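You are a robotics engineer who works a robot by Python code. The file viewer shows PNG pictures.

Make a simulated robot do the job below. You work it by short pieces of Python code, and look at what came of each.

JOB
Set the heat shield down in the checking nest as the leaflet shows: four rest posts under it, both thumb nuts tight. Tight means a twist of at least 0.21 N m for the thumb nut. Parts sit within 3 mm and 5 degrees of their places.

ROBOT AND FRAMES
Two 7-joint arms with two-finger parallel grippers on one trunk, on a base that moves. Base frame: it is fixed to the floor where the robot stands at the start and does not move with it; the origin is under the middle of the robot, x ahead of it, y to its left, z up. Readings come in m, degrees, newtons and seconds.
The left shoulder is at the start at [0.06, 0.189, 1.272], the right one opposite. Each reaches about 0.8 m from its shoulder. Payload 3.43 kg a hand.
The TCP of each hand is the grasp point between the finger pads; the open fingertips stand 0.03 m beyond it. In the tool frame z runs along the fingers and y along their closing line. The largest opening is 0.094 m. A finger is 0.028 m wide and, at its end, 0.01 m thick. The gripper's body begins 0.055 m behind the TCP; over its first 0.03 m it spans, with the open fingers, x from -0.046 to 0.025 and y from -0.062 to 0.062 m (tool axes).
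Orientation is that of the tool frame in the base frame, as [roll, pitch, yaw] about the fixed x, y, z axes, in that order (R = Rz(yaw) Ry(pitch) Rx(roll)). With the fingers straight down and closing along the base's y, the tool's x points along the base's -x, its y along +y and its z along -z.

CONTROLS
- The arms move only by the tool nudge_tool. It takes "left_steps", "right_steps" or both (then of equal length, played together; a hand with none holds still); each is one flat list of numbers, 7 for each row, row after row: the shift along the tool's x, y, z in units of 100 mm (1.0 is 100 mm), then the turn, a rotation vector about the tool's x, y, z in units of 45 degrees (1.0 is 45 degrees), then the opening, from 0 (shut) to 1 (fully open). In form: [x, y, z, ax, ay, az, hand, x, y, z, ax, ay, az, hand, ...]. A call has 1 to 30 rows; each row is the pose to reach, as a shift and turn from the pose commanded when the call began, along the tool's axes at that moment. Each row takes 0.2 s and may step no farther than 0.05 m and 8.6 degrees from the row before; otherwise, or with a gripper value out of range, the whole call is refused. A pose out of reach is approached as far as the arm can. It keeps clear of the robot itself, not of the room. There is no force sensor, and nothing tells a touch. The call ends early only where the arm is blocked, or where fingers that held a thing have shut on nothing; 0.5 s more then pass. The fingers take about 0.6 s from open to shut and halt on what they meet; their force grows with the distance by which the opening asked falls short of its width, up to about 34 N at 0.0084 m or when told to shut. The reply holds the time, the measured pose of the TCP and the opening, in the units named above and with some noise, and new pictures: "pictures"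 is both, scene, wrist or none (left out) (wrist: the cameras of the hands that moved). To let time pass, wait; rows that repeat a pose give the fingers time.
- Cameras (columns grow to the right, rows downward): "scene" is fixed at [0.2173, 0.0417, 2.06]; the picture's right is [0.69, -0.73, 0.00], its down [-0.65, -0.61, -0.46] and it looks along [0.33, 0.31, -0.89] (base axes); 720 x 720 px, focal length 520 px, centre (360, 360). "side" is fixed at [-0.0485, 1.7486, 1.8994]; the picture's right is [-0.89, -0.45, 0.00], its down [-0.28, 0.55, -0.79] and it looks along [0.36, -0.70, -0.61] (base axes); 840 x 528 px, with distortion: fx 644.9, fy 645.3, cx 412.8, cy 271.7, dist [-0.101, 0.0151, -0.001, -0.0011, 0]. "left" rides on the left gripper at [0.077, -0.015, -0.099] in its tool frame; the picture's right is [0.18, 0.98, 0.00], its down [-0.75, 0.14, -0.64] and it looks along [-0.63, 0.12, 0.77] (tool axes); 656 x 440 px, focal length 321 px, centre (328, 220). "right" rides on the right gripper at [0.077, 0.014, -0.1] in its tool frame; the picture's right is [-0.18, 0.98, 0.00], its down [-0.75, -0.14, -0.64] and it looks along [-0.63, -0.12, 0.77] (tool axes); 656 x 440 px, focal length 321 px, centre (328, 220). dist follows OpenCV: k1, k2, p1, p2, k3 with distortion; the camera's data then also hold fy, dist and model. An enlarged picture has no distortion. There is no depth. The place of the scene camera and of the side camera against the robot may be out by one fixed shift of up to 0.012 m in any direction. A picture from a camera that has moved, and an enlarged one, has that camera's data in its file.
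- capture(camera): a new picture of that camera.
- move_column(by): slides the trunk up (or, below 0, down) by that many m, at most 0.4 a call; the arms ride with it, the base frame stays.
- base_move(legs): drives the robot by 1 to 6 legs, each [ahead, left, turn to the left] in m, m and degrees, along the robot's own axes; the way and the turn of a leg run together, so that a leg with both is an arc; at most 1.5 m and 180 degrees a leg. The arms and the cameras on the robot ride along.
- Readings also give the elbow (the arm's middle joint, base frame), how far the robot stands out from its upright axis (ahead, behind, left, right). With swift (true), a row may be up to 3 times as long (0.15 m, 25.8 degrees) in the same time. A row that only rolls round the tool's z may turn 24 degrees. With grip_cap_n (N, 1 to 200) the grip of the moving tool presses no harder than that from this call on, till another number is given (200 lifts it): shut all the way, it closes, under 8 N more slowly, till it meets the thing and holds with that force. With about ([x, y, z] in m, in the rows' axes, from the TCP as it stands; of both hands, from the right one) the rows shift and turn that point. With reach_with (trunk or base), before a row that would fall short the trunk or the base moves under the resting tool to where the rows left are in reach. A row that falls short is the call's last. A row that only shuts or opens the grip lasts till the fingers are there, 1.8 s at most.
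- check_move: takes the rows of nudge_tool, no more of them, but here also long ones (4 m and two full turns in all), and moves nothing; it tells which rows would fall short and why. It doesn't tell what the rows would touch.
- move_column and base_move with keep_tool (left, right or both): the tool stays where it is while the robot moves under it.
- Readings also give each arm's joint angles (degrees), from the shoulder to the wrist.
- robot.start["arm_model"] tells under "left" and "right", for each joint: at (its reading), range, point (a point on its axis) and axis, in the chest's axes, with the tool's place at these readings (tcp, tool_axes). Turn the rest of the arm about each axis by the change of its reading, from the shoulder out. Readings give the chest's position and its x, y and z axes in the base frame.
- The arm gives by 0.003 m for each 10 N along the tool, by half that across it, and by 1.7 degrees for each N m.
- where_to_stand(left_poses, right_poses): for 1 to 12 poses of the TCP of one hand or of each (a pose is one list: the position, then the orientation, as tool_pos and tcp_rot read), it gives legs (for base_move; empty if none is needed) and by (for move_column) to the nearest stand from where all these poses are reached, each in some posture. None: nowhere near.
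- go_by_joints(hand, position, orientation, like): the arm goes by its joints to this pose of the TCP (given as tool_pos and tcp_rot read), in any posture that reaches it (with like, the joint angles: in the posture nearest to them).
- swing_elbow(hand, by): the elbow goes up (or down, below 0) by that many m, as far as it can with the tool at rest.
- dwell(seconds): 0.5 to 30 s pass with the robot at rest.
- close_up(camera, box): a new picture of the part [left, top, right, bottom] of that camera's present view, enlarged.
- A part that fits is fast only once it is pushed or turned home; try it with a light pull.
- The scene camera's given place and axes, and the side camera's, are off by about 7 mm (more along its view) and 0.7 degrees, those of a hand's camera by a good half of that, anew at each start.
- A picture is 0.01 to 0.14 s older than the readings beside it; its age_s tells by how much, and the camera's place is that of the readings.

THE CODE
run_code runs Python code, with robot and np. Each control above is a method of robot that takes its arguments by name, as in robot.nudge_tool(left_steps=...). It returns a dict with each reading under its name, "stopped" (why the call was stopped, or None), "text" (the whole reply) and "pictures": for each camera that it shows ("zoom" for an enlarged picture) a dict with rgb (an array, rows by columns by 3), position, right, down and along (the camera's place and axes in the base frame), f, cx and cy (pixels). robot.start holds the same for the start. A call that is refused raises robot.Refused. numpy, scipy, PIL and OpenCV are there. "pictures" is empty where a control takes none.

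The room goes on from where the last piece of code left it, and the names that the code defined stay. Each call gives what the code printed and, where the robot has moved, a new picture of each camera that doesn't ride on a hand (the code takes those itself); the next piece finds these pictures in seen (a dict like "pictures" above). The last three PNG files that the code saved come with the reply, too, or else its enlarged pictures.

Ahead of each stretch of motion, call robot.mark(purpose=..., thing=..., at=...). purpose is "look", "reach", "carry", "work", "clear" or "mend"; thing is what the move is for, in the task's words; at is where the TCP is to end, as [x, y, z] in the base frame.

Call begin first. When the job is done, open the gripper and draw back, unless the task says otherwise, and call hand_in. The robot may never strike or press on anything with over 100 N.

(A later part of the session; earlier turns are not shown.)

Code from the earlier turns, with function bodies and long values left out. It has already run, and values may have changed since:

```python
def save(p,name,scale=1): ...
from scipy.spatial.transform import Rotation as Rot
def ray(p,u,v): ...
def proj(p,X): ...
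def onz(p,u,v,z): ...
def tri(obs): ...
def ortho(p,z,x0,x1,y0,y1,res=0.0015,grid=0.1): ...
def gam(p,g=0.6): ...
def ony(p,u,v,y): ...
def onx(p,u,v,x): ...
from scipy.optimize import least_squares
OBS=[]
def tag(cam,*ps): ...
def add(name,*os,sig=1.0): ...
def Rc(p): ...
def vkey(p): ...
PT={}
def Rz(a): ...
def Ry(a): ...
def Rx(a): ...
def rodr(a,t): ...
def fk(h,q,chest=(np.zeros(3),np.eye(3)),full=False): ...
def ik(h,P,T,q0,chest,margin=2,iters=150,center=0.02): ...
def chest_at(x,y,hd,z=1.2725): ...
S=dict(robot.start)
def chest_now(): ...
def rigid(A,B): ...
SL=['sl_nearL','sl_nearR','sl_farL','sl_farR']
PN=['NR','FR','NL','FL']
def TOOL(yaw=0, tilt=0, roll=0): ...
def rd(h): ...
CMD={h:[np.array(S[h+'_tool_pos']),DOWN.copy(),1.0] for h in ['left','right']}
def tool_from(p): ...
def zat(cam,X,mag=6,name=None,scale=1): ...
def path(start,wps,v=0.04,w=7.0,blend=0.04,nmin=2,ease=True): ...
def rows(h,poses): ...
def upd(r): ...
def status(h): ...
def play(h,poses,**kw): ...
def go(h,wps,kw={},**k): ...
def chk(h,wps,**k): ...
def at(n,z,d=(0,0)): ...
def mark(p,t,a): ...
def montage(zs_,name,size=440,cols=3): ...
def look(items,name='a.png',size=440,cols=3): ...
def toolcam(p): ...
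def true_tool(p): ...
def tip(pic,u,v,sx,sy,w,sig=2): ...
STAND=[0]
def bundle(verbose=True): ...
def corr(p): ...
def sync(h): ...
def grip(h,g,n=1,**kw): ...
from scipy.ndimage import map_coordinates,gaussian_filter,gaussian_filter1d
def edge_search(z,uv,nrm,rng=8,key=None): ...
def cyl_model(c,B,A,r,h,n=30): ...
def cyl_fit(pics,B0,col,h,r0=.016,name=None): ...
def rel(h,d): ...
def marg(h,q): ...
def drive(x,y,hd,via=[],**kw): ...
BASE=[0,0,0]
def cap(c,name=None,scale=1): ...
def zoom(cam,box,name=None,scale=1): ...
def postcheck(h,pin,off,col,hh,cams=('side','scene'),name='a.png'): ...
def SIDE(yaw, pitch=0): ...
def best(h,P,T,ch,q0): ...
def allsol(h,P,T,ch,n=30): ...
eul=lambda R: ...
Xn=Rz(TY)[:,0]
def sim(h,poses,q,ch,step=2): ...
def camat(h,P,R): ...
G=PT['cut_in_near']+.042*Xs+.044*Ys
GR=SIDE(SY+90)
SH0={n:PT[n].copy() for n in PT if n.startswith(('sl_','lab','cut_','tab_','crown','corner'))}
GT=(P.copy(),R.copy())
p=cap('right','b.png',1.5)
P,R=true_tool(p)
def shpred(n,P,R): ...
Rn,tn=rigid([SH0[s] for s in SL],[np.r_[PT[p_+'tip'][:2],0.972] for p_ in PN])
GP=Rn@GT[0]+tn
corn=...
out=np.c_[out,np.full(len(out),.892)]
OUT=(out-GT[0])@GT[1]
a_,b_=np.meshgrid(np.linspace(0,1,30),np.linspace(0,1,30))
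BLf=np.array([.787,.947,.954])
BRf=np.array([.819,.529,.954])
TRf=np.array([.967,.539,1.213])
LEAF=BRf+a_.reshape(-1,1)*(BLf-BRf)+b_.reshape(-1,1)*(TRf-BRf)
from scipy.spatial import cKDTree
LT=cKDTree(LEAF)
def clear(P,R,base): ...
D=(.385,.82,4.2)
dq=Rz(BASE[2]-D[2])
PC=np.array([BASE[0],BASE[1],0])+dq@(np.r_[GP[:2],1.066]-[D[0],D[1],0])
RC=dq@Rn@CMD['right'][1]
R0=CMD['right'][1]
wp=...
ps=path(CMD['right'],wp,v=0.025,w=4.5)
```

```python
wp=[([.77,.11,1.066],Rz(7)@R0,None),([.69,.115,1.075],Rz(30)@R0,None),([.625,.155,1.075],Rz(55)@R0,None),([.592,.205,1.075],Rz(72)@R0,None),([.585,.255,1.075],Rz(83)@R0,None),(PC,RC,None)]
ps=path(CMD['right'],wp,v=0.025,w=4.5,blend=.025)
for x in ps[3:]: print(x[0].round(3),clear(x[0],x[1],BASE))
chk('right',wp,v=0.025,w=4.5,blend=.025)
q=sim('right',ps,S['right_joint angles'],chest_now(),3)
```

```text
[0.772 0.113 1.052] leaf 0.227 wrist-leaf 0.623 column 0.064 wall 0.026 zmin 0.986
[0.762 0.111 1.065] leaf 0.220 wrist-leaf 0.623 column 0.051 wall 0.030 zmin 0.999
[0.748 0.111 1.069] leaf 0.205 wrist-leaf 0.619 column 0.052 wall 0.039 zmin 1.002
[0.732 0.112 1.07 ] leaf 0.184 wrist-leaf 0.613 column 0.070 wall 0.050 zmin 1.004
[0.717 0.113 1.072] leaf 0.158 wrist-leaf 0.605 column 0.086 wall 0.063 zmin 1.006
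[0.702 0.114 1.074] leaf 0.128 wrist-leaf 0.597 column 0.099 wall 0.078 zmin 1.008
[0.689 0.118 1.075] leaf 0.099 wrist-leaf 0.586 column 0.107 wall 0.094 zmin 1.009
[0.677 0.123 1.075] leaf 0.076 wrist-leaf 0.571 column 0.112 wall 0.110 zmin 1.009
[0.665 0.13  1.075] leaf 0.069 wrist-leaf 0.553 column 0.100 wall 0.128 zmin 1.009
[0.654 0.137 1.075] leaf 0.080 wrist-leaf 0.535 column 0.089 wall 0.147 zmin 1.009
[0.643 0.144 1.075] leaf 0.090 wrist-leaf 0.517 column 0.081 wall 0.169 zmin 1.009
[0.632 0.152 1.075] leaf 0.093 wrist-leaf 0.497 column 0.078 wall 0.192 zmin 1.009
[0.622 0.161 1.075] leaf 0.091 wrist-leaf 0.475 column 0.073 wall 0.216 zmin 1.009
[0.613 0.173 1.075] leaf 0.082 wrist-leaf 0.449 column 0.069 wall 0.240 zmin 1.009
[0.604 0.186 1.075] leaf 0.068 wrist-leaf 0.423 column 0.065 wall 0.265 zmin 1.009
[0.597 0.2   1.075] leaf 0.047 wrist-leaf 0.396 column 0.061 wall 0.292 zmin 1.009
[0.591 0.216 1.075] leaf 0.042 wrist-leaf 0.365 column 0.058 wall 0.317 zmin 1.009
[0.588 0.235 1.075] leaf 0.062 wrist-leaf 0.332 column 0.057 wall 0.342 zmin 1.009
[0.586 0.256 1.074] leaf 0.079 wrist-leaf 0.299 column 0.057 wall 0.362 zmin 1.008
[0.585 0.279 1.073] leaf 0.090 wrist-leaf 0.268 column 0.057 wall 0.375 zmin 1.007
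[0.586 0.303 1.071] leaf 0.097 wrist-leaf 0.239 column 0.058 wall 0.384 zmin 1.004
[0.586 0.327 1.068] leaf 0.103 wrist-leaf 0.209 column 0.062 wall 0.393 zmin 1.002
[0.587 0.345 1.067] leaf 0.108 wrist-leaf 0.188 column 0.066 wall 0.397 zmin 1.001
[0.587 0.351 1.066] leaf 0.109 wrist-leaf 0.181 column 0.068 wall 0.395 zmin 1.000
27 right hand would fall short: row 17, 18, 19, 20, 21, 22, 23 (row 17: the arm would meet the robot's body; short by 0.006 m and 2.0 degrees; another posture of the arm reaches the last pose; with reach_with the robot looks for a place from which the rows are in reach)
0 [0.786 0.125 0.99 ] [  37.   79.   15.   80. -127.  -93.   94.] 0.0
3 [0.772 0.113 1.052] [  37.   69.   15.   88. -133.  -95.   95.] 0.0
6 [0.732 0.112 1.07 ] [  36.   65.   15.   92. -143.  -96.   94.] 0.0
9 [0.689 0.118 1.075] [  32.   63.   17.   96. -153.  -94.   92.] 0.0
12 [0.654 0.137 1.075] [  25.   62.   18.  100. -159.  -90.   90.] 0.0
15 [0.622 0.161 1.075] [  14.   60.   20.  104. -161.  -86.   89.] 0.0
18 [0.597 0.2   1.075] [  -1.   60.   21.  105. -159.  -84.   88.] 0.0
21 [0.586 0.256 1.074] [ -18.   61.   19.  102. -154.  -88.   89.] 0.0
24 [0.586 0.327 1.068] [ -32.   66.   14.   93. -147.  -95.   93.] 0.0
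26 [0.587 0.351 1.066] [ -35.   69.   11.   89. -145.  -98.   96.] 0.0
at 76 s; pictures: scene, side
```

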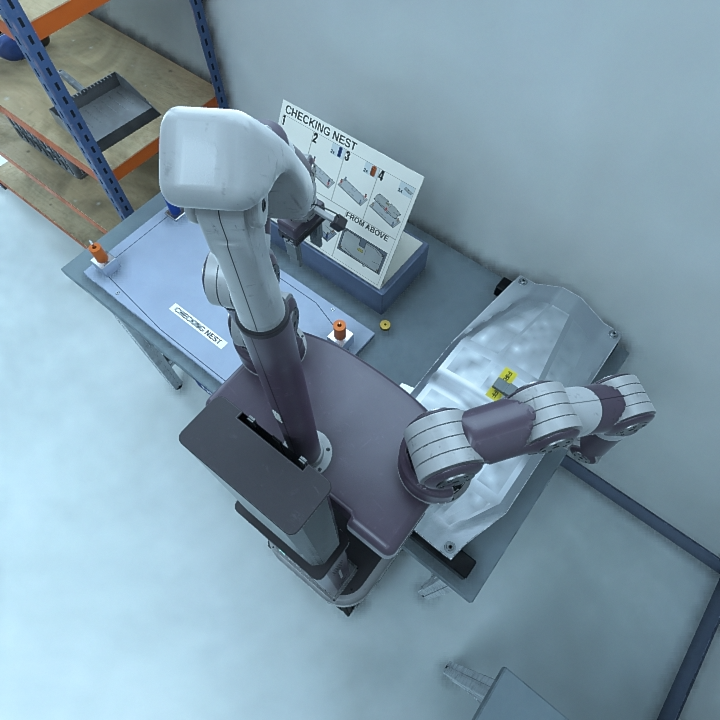

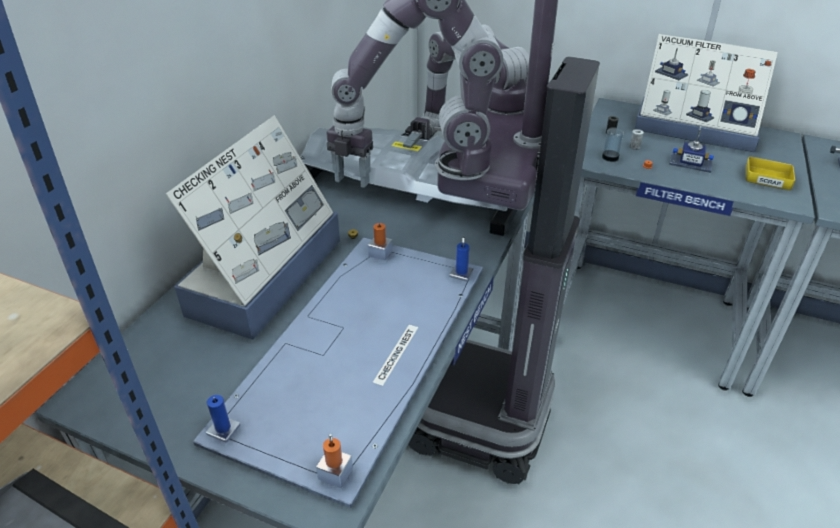

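```python
def column(by,**kw):
    before={h:tool_from(cap(h)) for h in CMD}
    r=robot.move_column(by=by,**kw);upd(r)
    for h in CMD:
        if kw.get('keep_tool') in (h,'both'): continue
        P,R=tool_from(cap(h));CMD[h][0]=CMD[h][0]+[0,0,P[2]-before[h][0][2]]
    return r
r=column(.055);status('right');status('left')
wp=[([.768,.113,1.07],Rz(8)@R0,None),([.69,.115,1.08],Rz(30)@R0,None),([.625,.157,1.085],Rz(55)@R0,None),([.592,.207,1.085],Rz(72)@R0,None),([.585,.257,1.08],Rz(83)@R0,None),(PC,RC,None)]
ps=path(CMD['right'],wp,v=0.025,w=4.2,blend=.025)
for x in ps[::2]: print(x[0].round(3),clear(x[0],x[1],BASE))
chk('right',wp,v=0.025,w=4.2,blend=.025)
```

```text
right t 77.2 P [0.7902 0.1271 1.0399] P-cmd mm [2.6 1.4 0.8] rot [-0.29  0.02 -0.25] | read-P [-0.2 -1.4 -1.7] [-0.09 -0.05  0.15] w 0.0068 q [36.7, 81.2, 14.2, 79.2, -126.5, -92.9, 93.9] chest z 1.3306
left t 77.2 P [0.6837 0.6328 1.2219] P-cmd mm [ 1.5  5.7 -4.8] rot [ 0.41  0.06 -0.8 ] | read-P [ 0.3 -0.4  0.1] [-0.1  -0.13  0.1 ] w 0.0567 q [26.8, -8.7, 31.1, 120.6, -0.3, 36.8, 63.7] chest z 1.3306
[0.785 0.124 1.043] leaf 0.221 wrist-leaf 0.614 column 0.091 wall 0.023 zmin 0.977
[0.766 0.115 1.067] leaf 0.220 wrist-leaf 0.620 column 0.055 wall 0.028 zmin 1.000
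[0.738 0.114 1.074] leaf 0.189 wrist-leaf 0.613 column 0.064 wall 0.045 zmin 1.008
[0.709 0.115 1.078] leaf 0.139 wrist-leaf 0.600 column 0.094 wall 0.072 zmin 1.012
[0.682 0.12  1.081] leaf 0.086 wrist-leaf 0.579 column 0.109 wall 0.102 zmin 1.015
[0.661 0.134 1.082] leaf 0.075 wrist-leaf 0.546 column 0.095 wall 0.135 zmin 1.016
[0.639 0.148 1.084] leaf 0.093 wrist-leaf 0.511 column 0.079 wall 0.175 zmin 1.018
[0.62  0.165 1.085] leaf 0.092 wrist-leaf 0.469 column 0.072 wall 0.220 zmin 1.019
[0.604 0.189 1.085] leaf 0.066 wrist-leaf 0.420 column 0.064 wall 0.268 zmin 1.019
[0.591 0.218 1.084] leaf 0.045 wrist-leaf 0.365 column 0.058 wall 0.317 zmin 1.018
[0.586 0.256 1.08 ] leaf 0.081 wrist-leaf 0.301 column 0.057 wall 0.360 zmin 1.014
[0.586 0.302 1.073] leaf 0.098 wrist-leaf 0.240 column 0.058 wall 0.384 zmin 1.007
[0.587 0.345 1.067] leaf 0.108 wrist-leaf 0.188 column 0.066 wall 0.397 zmin 1.001
26 every row is in reach
at 77 s; pictures: scene, side
```

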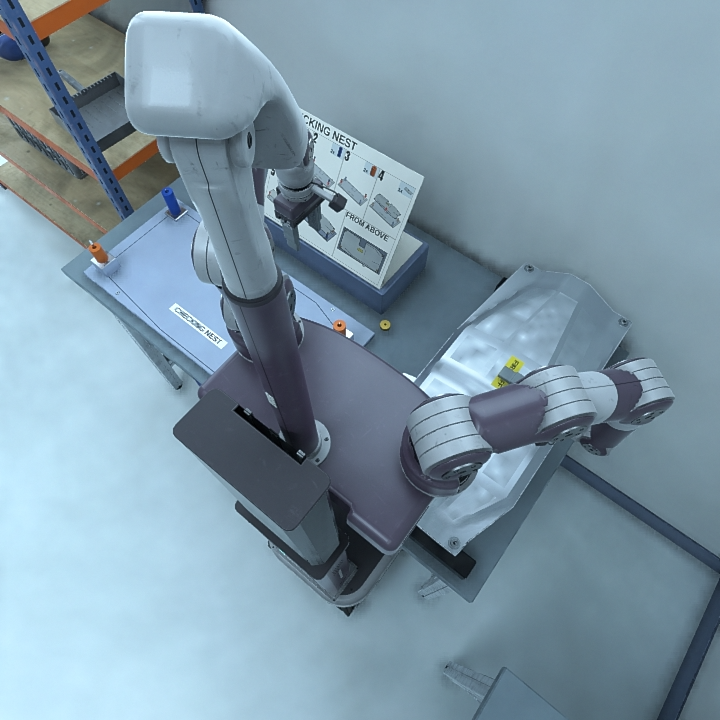

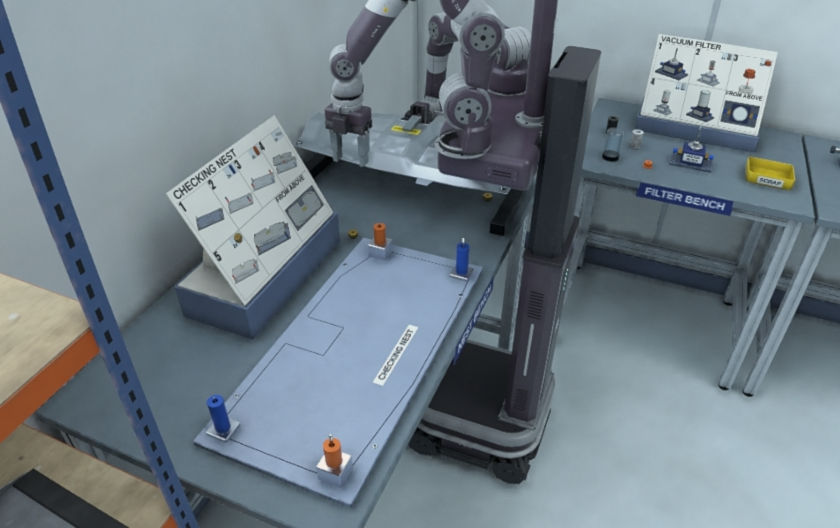

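```python
ca=np.array(S['chest axes']);hd=np.degrees(np.arctan2(ca[0,1],ca[0,0]));print(hd,S['robot x, y, heading'],S['chest position'])
BASE[2]=4.35
dq=Rz(BASE[2]-D[2]);PC=np.array([BASE[0],BASE[1],0])+dq@(np.r_[GP[:2],1.066]-[D[0],D[1],0]);RC=dq@Rn@CMD['right'][1]
wp[0]=([.767,.113,1.07],Rz(6)@R0,None);wp[-1]=(PC,RC,None)
chk('right',wp,v=0.025,w=4.2,blend=.025)
r=go('right',wp,v=0.025,w=4.2,blend=.025)
p=cap('right','b.png',1.5)
```

```text
4.519549900014678 [0.4169, 0.3033, 4.9] [0.416, 0.3037, 1.3306]
26 every row is in reach
right t 82.9 P [0.5896 0.351  1.0678] P-cmd mm [2.3 1.9 1.8] rot [ 0.25  0.04 -0.37] | read-P [-0.6 -0.3 -1.7] [ 0.06 -0.1   0.16] w 0.0068 q [-34.4, 77.3, 14.3, 79.0, -145.1, -97.5, 94.7] chest z 1.3321
at 83 s; pictures: scene, side, b.png
```

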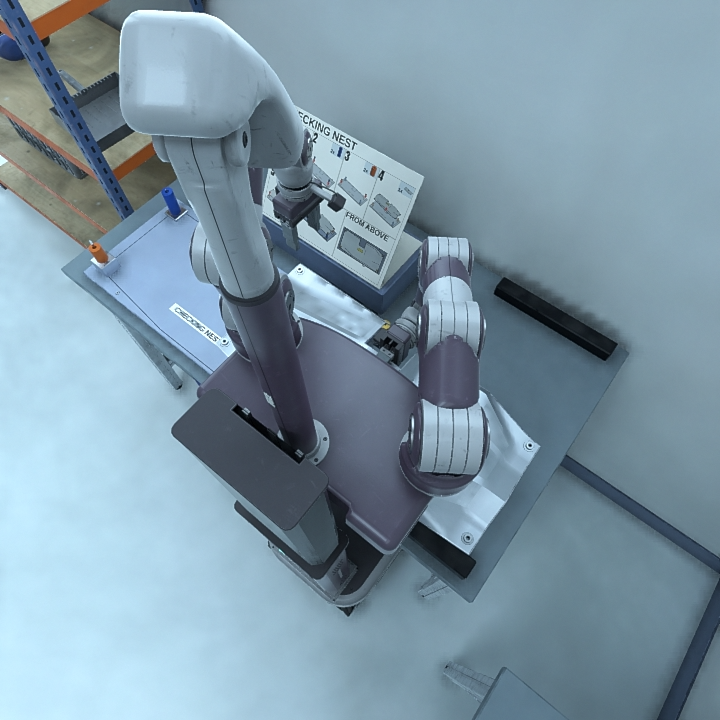

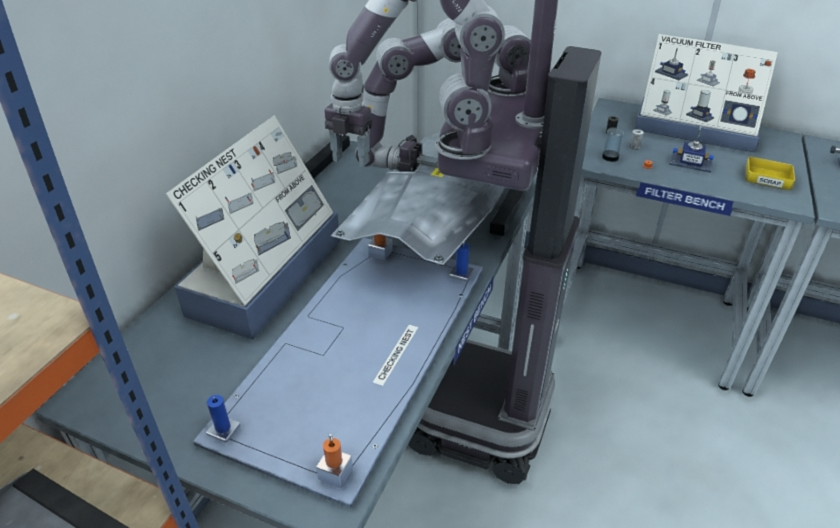

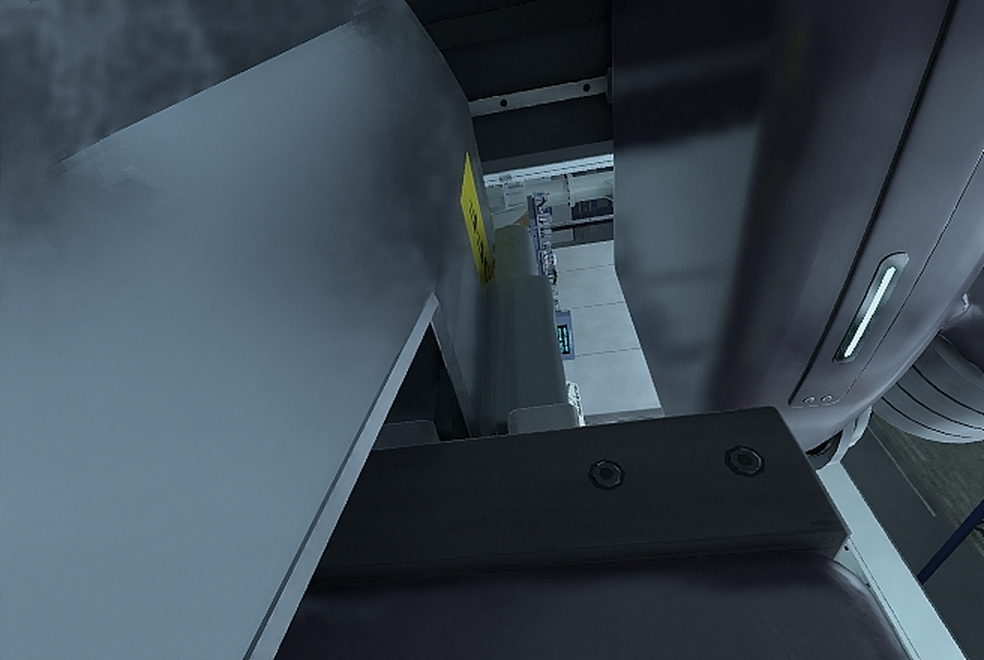

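```python
P,R=true_tool(cap('right'))
IT=[('scene',s) for s in SL]+[('side','sl_farL'),('side','sl_farR'),('left','sl_farL'),('left','sl_farR')]
M=look([(c,shpred(n,P,R),6) for c,n in IT],size=300,cols=4)
```

```text
scene [ 0.4688 -0.0016  1.0179] [150.9 150. ]
scene [0.7011 0.0144 1.0179] [450.6 151. ]
scene [0.4363 0.6644 1.024 ] [750.4 150.1]
scene [0.6916 0.6813 1.0239] [1050.3  150.8]
side [0.4363 0.6644 1.024 ] [150.2 450.7]
side [0.6916 0.6813 1.0239] [450.8 450.4]
left [0.4363 0.6644 1.024 ] [750.4 450.9]
left [0.6916 0.6813 1.0239] [1050.3  450.7]
at 83 s; pictures: a.png
```

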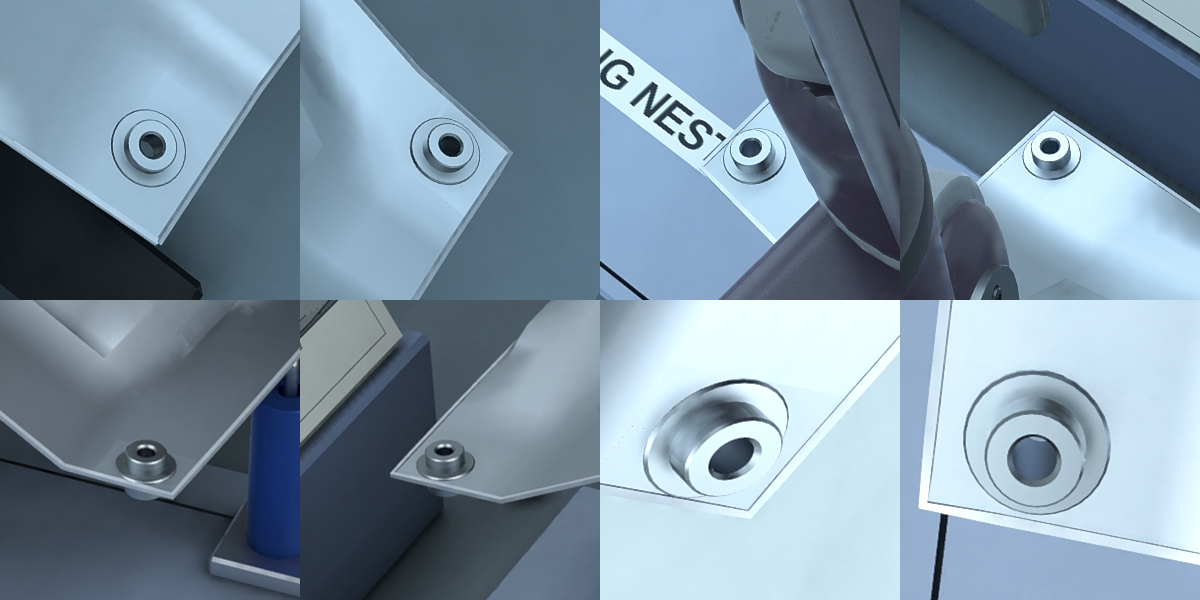

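```python
ZT=0.972
def model(): return np.array([np.r_[PT[p_+'tip'][:2],ZT] for p_ in PN])
def shfit(obs,P,R,wprior=1.0,verbose=True):
    """obs: (sleeve index, corrected pic, u, v); returns sleeve top centres"""
    Mo=model();X0=P+INH@R.T;R0_,t0_=rigid(Mo,X0);X0=Mo@R0_.T+t0_;c=X0.mean(0)
    f=lambda x:(X0-c)@Rot.from_rotvec(np.radians(x[3:])).as_matrix().T+c+x[:3]*1e-3
    def res(x):
        X=f(x);return np.concatenate([(proj(q,X[i])-[u,v])*((X[i]-q['position'])@q['along'])/q['f']/2.5e-4 for i,q,u,v in obs]+[wprior*x/[3,3,1.5,.3,.3,.3]])
    s=least_squares(res,np.zeros(6));X=f(s.x)
    if verbose: print('vs tool',s.x.round(2),'res mm',(s.fun[:-6]*.25).round(2))
    return X
INH=np.array([GT[1].T@(SH0[s]-GT[0]) for s in SL])
X=shfit([(i,corr(M[j]),u,v) for i,j,u,v in [(0,0,152,145.5),(1,1,451.5,146),(2,2,750,147.5),(3,3,1049,146.5),(2,4,146.5,451.5),(3,5,444.5,451.5)]],P,R)
print(X)
Rr_,tr_=rigid(X,model());print(Rot.from_matrix(Rr_).as_euler('xyz',degrees=True))
yaw=Rot.from_matrix(Rr_).as_euler('xyz',degrees=True)[2]
Bn=Rz(yaw)@(np.r_[BASE[:2],0]-X.mean(0))+model().mean(0);print(Bn,BASE[2]+yaw)
INH=(X-P)@R
def drive(x,y,hd,via=[],**kw):
    legs=[];cx,cy,ch=BASE
    for (a,b,c) in list(via)+[(x,y,hd)]:
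        d=Rz(-ch)@[a-cx,b-cy,0];t=np.radians(c-ch)
        if abs(t)>1e-6: d=Rz(-np.degrees(t)/2)@d*(t/2)/np.sin(t/2)
        legs.append([float(d[0]),float(d[1]),float(c-ch)]);cx,cy,ch=a,b,c
    before={h:tool_from(cap(h)) for h in CMD}
    r=robot.base_move(legs=legs,**kw);upd(r);STAND[0]+=1
    hs=[h for h in CMD if kw.get('keep_tool') not in (h,'both')];after={h:tool_from(cap(h)) for h in hs}
    dy=np.mean([np.degrees(Rot.from_matrix(after[h][1]@before[h][1].T).as_rotvec()[2]) for h in hs])
    b1=np.array(S['robot x, y, heading']);BASE[:]=[b1[0]-.003,b1[1]-.003,BASE[2]+dy];Q=Rz(dy)
    for h in hs: CMD[h][0]=after[h][0]+Q@(CMD[h][0]-before[h][0]);CMD[h][1]=Q@CMD[h][1]
    print('base',b1,BASE[2],'t',S['clock']);return r
assert abs(Bn[0]-.385)<.015 and abs(Bn[1]-.82)<.015 and X[:,2].min()>1.01
r=drive(Bn[0],Bn[1],BASE[2]+yaw)
status('right')
P,R=true_tool(cap('right'));X=P+INH@R.T;print((X-model())*1e3)
IT=[('scene',0),('scene',1),('side',2),('side',3),('left',2),('left',3),('side',1),('scene',3)]
M=look([(c,X[i],6) for c,i in IT],size=300,cols=4)
pL=cap('left','b.png',1.5)
```

```text
vs tool [ 1.48  1.1  -0.39  0.07 -0.    0.06] res mm [ 0.    0.03 -0.04 -0.08  0.01 -0.21  0.27 -0.21  0.23  0.12  0.25  0.11]
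[[ 0.4703 -0.0011  1.0171]
 [ 0.7032  0.0152  1.0171]
 [ 0.4371  0.6656  1.0239]
 [ 0.6931  0.6832  1.0239]]
[-0.582  -0.039   0.0713]
[ 0.3823  0.8162 -0.0485] 4.421322540222003
base [0.3801 0.8171 4.7   ] 4.545829695905392 t 86.5
right t 86.5 P [0.5555 0.866  1.0671] P-cmd mm [2.3 1.9 1.8] rot [-0.06  0.33 -0.36] | read-P [ 0.9  0.4 -1.1] [ 0.06 -0.31 -0.05] w 0.0068 q [-34.5, 77.4, 14.3, 78.9, -145.0, -97.7, 95.0] chest z 1.332
[[-0.4576 -1.4927 46.879 ]
 [-0.5292 -0.5621 45.6224]
 [-3.1026 -1.6417 50.2927]
 [-3.1801 -0.6189 48.9101]]
scene [0.4386 0.5134 1.0189] [150.1 150.3]
scene [0.6715 0.531  1.0176] [450.2 150.8]
side [0.402  1.1799 1.0223] [750.6 150.6]
side [0.6579 1.1989 1.0209] [1050.4  150.9]
left [0.402  1.1799 1.0223] [150.6 450.9]
left [0.6579 1.1989 1.0209] [450.8 450.7]
side [0.6715 0.531  1.0176] [750.6 450.7]
scene [0.6579 1.1989 1.0209] [1050.9  450.6]
at 87 s; pictures: scene, side, a.png, b.png
```

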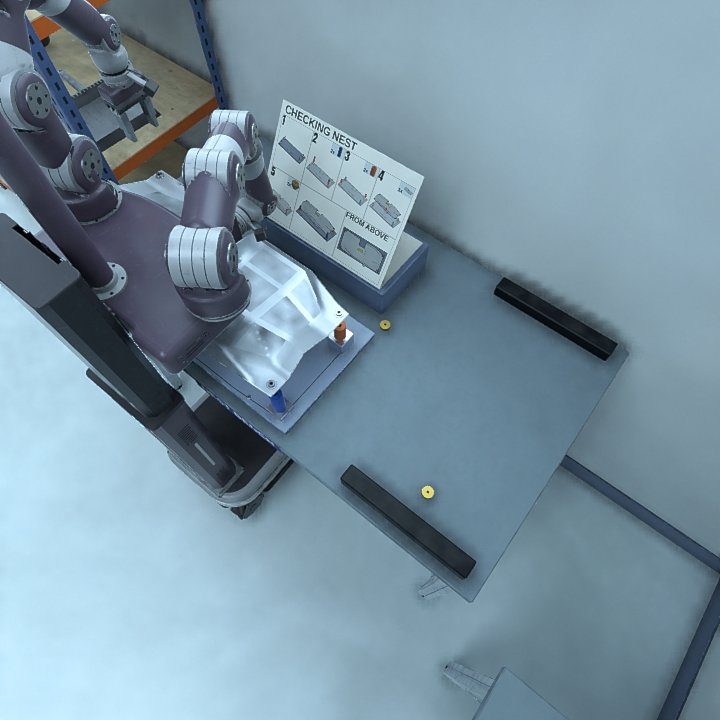

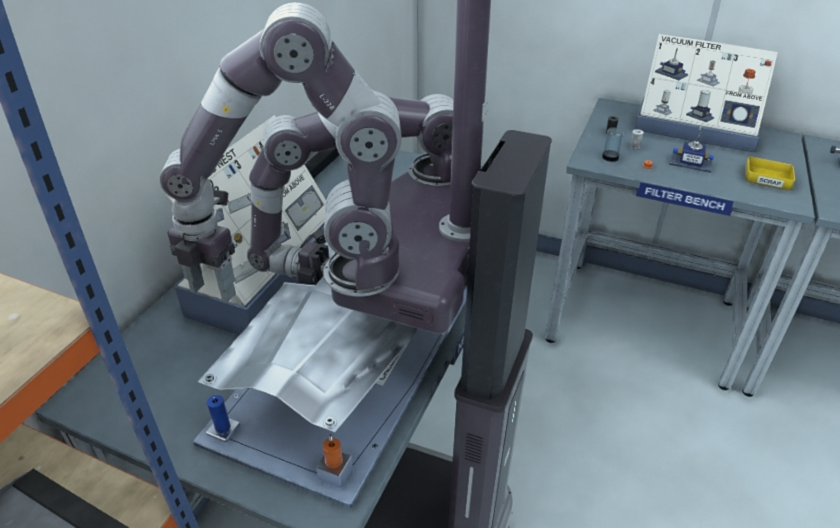

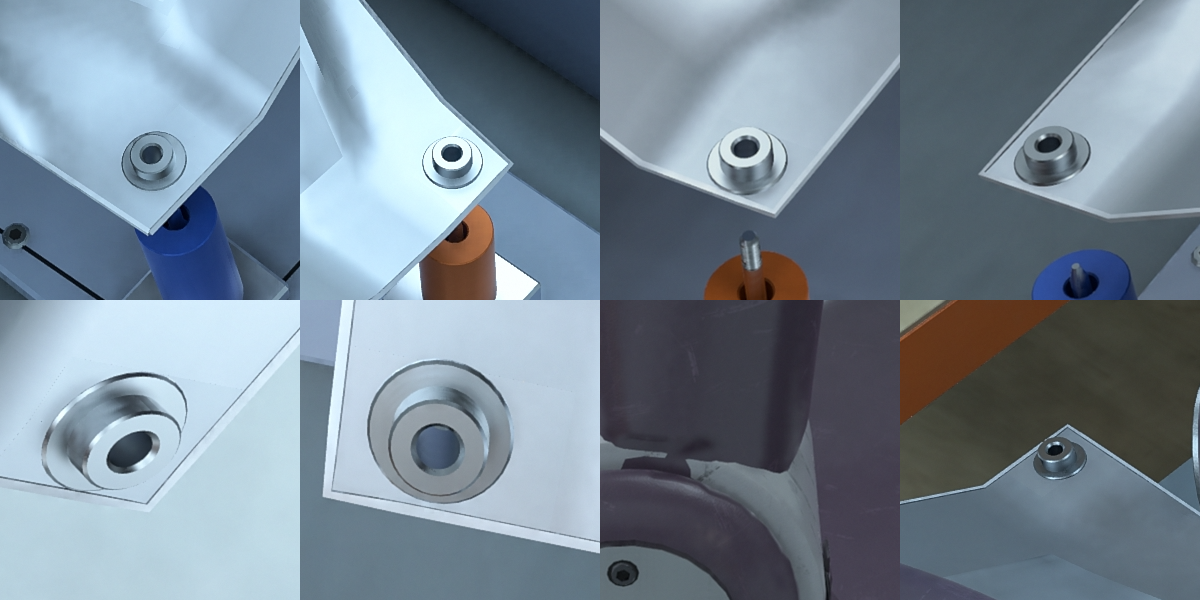

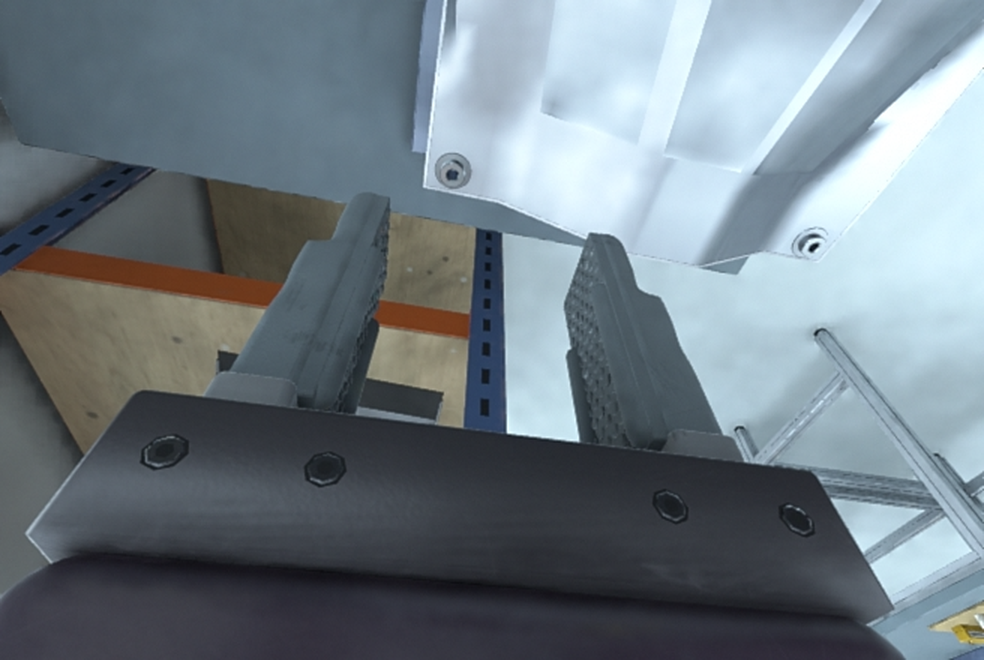

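```python
def circ_find(c,X,circles,rng=12,mask=None):
    im=gaussian_filter(c['rgb'].astype(float).mean(2),.6);gy,gx=np.gradient(im)
    a=np.linspace(0,2*np.pi,72,endpoint=False);N=np.c_[np.cos(a),np.sin(a),0*a];U=[];Nn=[]
    for r_,dz in circles:
        uv=proj(c,X+N*r_+[0,0,dz]);t=np.roll(uv,-1,0)-np.roll(uv,1,0);n=np.c_[t[:,1],-t[:,0]];U.append(uv);Nn.append(n/np.linalg.norm(n,axis=1)[:,None])
    U=np.vstack(U)-.5;Nn=np.vstack(Nn);d=np.zeros(2)
    for rg,st in((rng,.5),(.6,.1)):
        g=np.arange(-rg,rg+1e-6,st);DD=np.stack(np.meshgrid(g,g),-1).reshape(-1,2)+d;xy=U[None]+DD[:,None]
        v=np.abs(map_coordinates(gx,[xy[...,1],xy[...,0]],order=1)*Nn[:,0]+map_coordinates(gy,[xy[...,1],xy[...,0]],order=1)*Nn[:,1])
        sc_=np.sqrt(v).mean(1);d=DD[sc_.argmax()]
    return proj(c,X)+d,sc_.max()
# radii from the close hand-camera view
c=corr(M[5]);Xc=onz(c,437.5,449.5,X[3,2])
for r_ in np.arange(.003,.0086,.0002): print('%.4f:%.1f'%(r_,circ_find(c,Xc,[(r_,0)],1)[1]),end=' ')
print()
CIR=[(.0035,-.0008),(.0043,0),(.0072,0),(.008,-.0008)]
for j in (0,1,2,3,7): print(circ_find(corr(M[j]),X[IT[j][1]],CIR),circ_find(corr(M[j]),X[IT[j][1]],CIR[:1])[0],circ_find(corr(M[j]),X[IT[j][1]],CIR[2:])[0])
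BIAS={}
for i,p_ in enumerate(PN):
    for cam in('scene','side'):
        e=[(np.array([o[2],o[3]])-proj(corr(o[1]),PT[o[0]]))/o[1]['f'] for o in OBS if o[0]==p_+'tip' and o[1]['cam']==cam];BIAS[cam,i]=np.mean(e,0);print(p_,cam,(np.array(e)*3500).round(1).tolist())
```

```text
0.0030:2.0 0.0032:2.3 0.0034:2.9 0.0036:3.6 0.0038:3.3 0.0040:3.6 0.0042:4.0 0.0044:4.7 0.0046:3.0 0.0048:1.7 0.0050:0.8 0.0052:0.5 0.0054:0.5 0.0056:0.5 0.0058:0.5 0.0060:0.5 0.0062:0.5 0.0064:0.5 0.0066:0.5 0.0068:0.7 0.0070:1.6 0.0072:2.4 0.0074:4.1 0.0076:4.0 0.0078:4.0 0.0080:4.5 0.0082:3.3 0.0084:2.3 
(array([151.3837, 153.8747]), np.float64(4.344210911074304)) [151.7837 154.3747] [151.1837 153.8747]
(array([451.9769, 153.1918]), np.float64(5.994090813209427)) [451.7769 153.3918] [451.8769 153.0918]
(array([745.342 , 147.1068]), np.float64(5.492043964917024)) [745.542  147.4068] [745.442  147.2068]
(array([1048.3045,  143.0874]), np.float64(4.596439490209868)) [1048.4045  143.2874] [1048.1045  142.8874]
(array([1054.9488,  448.6801]), np.float64(4.775340836553178)) [1054.6488  448.8801] [1054.9488  448.6801]
NR scene [[0.6, 0.9], [0.6, 0.4]]
NR side [[0.3, 1.4]]
FR scene [[-0.3, -0.3]]
FR side [[0.0, -0.5]]
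NL scene [[0.1, -0.1]]
NL side [[0.6, 0.4]]
FL scene [[-0.6, 0.8]]
FL side [[-0.5, -0.5], [-0.1, -0.3]]
at 87 s; pictures: none, as the robot has not moved
```

```python
CIR=[(.0037,-.0007),(.0044,0),(.0075,0),(.008,-.0005)]
VIEWS=[('scene',0),('scene',1),('side',2),('side',3),('scene',3)]
def measure(name='a.png',cir=CIR,rng=14,wprior=.5):
    P,R=true_tool(cap('right'));X0=P+INH@R.T;obs=[];zz=[]
    for cam,i in VIEWS:
        z=zat(cam,X0[i]);c=corr(z);uv,s_=circ_find(c,X0[i],cir,rng);zz.append((z,uv));uv=uv-BIAS[cam,i]*c['f'];obs.append((i,c,*uv))
    X=shfit(obs,P,R,wprior)
    z=zat('left',X[2]);zz.append((z,proj(corr(z),X[2])))
    o=montage(zz,name,200,3);save(o[0]['rgb'],name,2)
    print({p_:((X[i]-model()[i])*1e3).round(1).tolist() for i,p_ in enumerate(PN)})
    return X,P,R
def aim(X,P,dz,gain=1.0,tilt=True):
    Rr_,tr_=rigid(X,model()+np.array([0,0,1.])*np.reshape(dz,(-1,1))*1e-3);rv=Rot.from_matrix(Rr_).as_rotvec()
    d=Rr_@P+tr_-P;print('shift',(d*1e3).round(1),'turn',np.degrees(rv).round(2))
    return CMD['right'][0]+d*[gain,gain,1],Rot.from_rotvec(rv*gain).as_matrix()@CMD['right'][1]
X,P,R=measure();INH=(X-P)@R
Pt,Rt=aim(X,P,33)
r=go('right',[(Pt,Rt,None)],v=0.006)
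X,P,R=measure()
```

```text
vs tool [ 0.82 -0.98 -0.04  0.1  -0.19 -0.21] res mm [-0.06 -0.07  0.    0.07  0.34  0.   -0.25  0.04  0.13 -0.06]
{'NR': [-0.9, -2.1, 45.9], 'FR': [-0.9, -2.0, 45.4], 'NL': [-1.1, -2.1, 50.4], 'FL': [-1.1, -2.0, 49.9]}
shift [  0.9   2.4 -14.9] turn [-0.38 -0.14 -0.02]
right t 88.6 P [0.5568 0.8657 1.0533] P-cmd mm [ 2.6 -0.9  2.9] rot [-0.13  0.11 -0.3 ] | read-P [ 0.9  0.4 -3.3] [ 0.23 -0.28 -0.19] w 0.0068 q [-34.5, 80.3, 13.8, 76.1, -145.0, -97.9, 95.6] chest z 1.3313
vs tool [-0.27  0.81 -0.54  0.1   0.09 -0.01] res mm [-0.02 -0.06 -0.02  0.05  0.24  0.01 -0.23 -0.04  0.06  0.03]
{'NR': [0.6, -2.1, 33.2], 'FR': [0.6, -1.9, 33.7], 'NL': [-0.0, -2.1, 33.4], 'FL': [-0.0, -1.9, 34.0]}
at 89 s; pictures: scene, side, a.png
```

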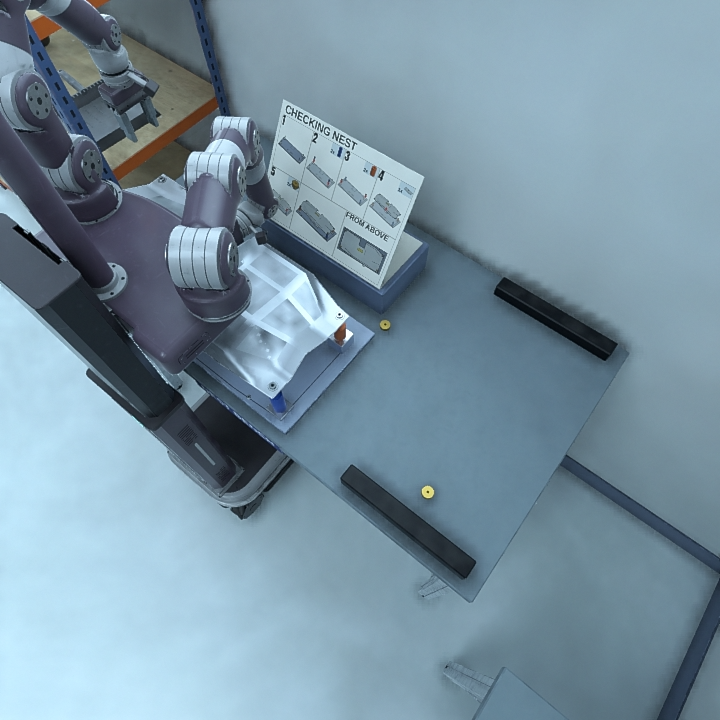

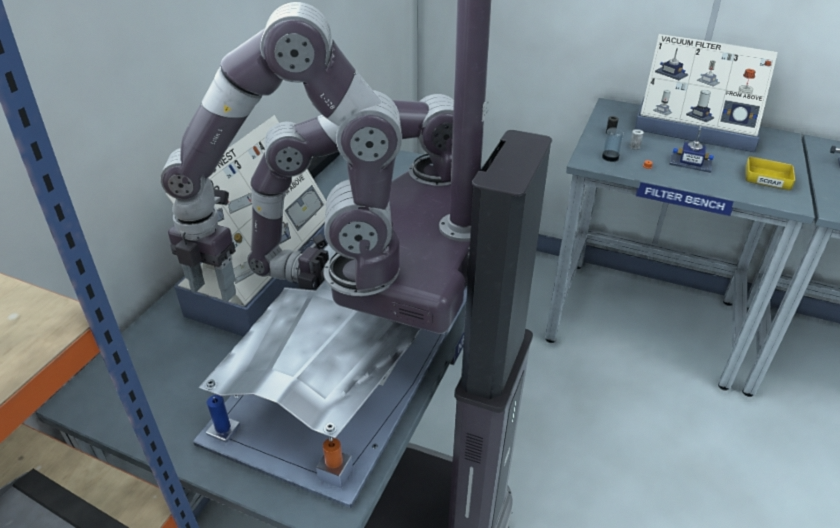

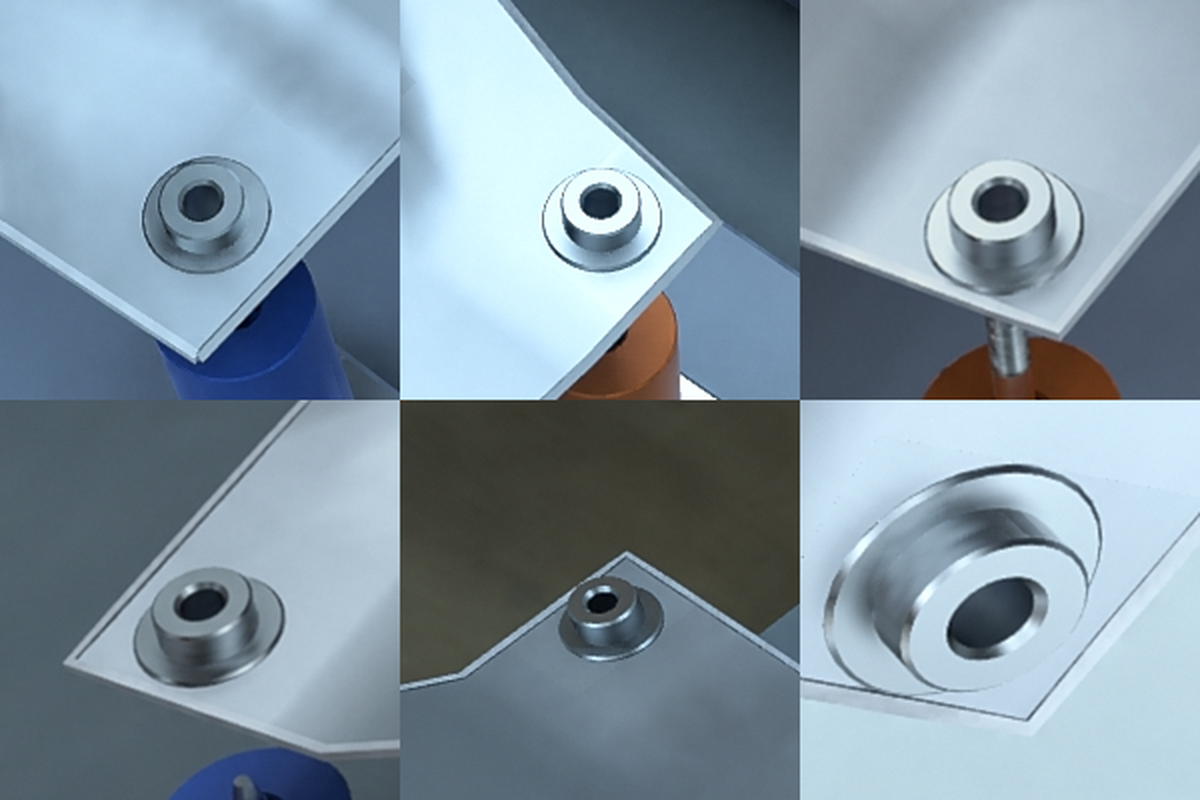

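```python
r=go('right',[(rel('right',[-.2,1.8,-3.2]),None,None)],v=0.004)
X,P,R=measure()
```

```text
right t 89.3 P [0.5562 0.8685 1.0488] P-cmd mm [2.3 0.2 1.6] rot [-0.03  0.26 -0.35] | read-P [-0.1  0.9 -1.2] [ 0.13 -0.33 -0.03] w 0.0068 q [-34.9, 81.2, 13.6, 75.3, -144.7, -98.0, 95.8] chest z 1.3313
vs tool [-0.62 -0.27 -0.   -0.   -0.01  0.11] res mm [-0.01 -0.04 -0.04  0.04  0.22 -0.   -0.16  0.02  0.1  -0.05]
{'NR': [-0.1, -0.4, 29.4], 'FR': [-0.1, 0.1, 29.7], 'NL': [-1.5, -0.5, 29.6], 'FL': [-1.5, 0.1, 29.9]}
at 89 s; pictures: scene, side, a.png
```

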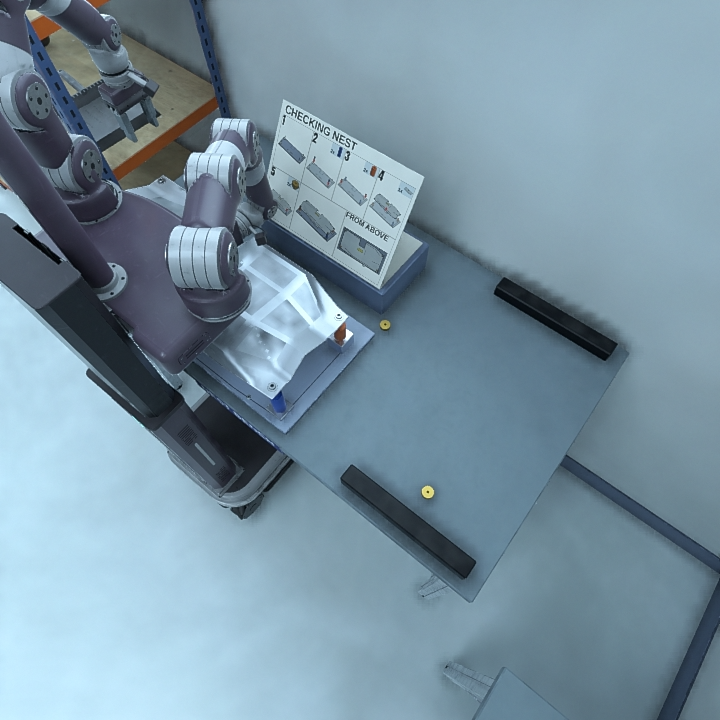

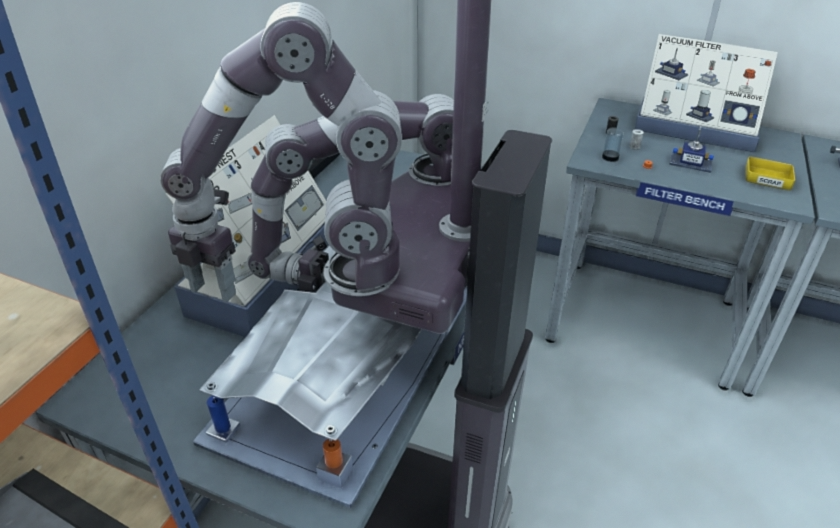

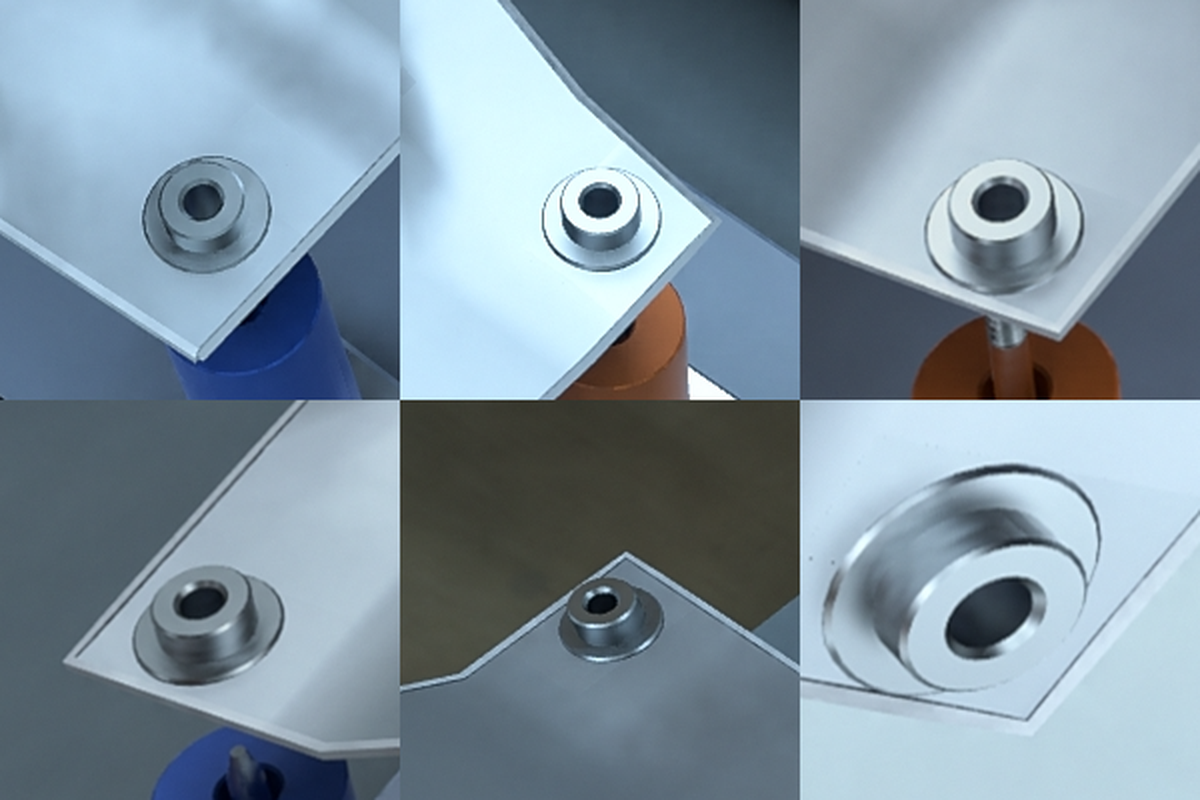

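```python
Rt=Rz(-.06)@CMD['right'][1]
ps=[(rel('right',[.7,.25,dz]),Rt,0.0) for dz in(-.4,-1.5,-3,-5,-7,-8)]
r=play('right',ps)
X,P,R=measure()
```

```text
right t 90.8 P [0.557  0.8694 1.0399] P-cmd mm [2.3 0.8 0.8] rot [-0.16  0.16 -0.41] | read-P [ 0.4  0.8 -0.6] [ 0.25 -0.23 -0.02] w 0.0068 q [-34.8, 82.9, 13.2, 73.5, -144.7, -98.4, 96.0] chest z 1.3313
vs tool [-0.21 -0.43  1.06  0.08  0.12  0.15] res mm [-0.04 -0.03 -0.01  0.04  0.27  0.01 -0.19  0.04  0.12 -0.07]
{'NR': [0.7, 0.4, 21.9], 'FR': [0.7, 0.5, 22.1], 'NL': [0.2, 0.4, 21.6], 'FL': [0.2, 0.5, 21.8]}
at 91 s; pictures: scene, side, a.png
```

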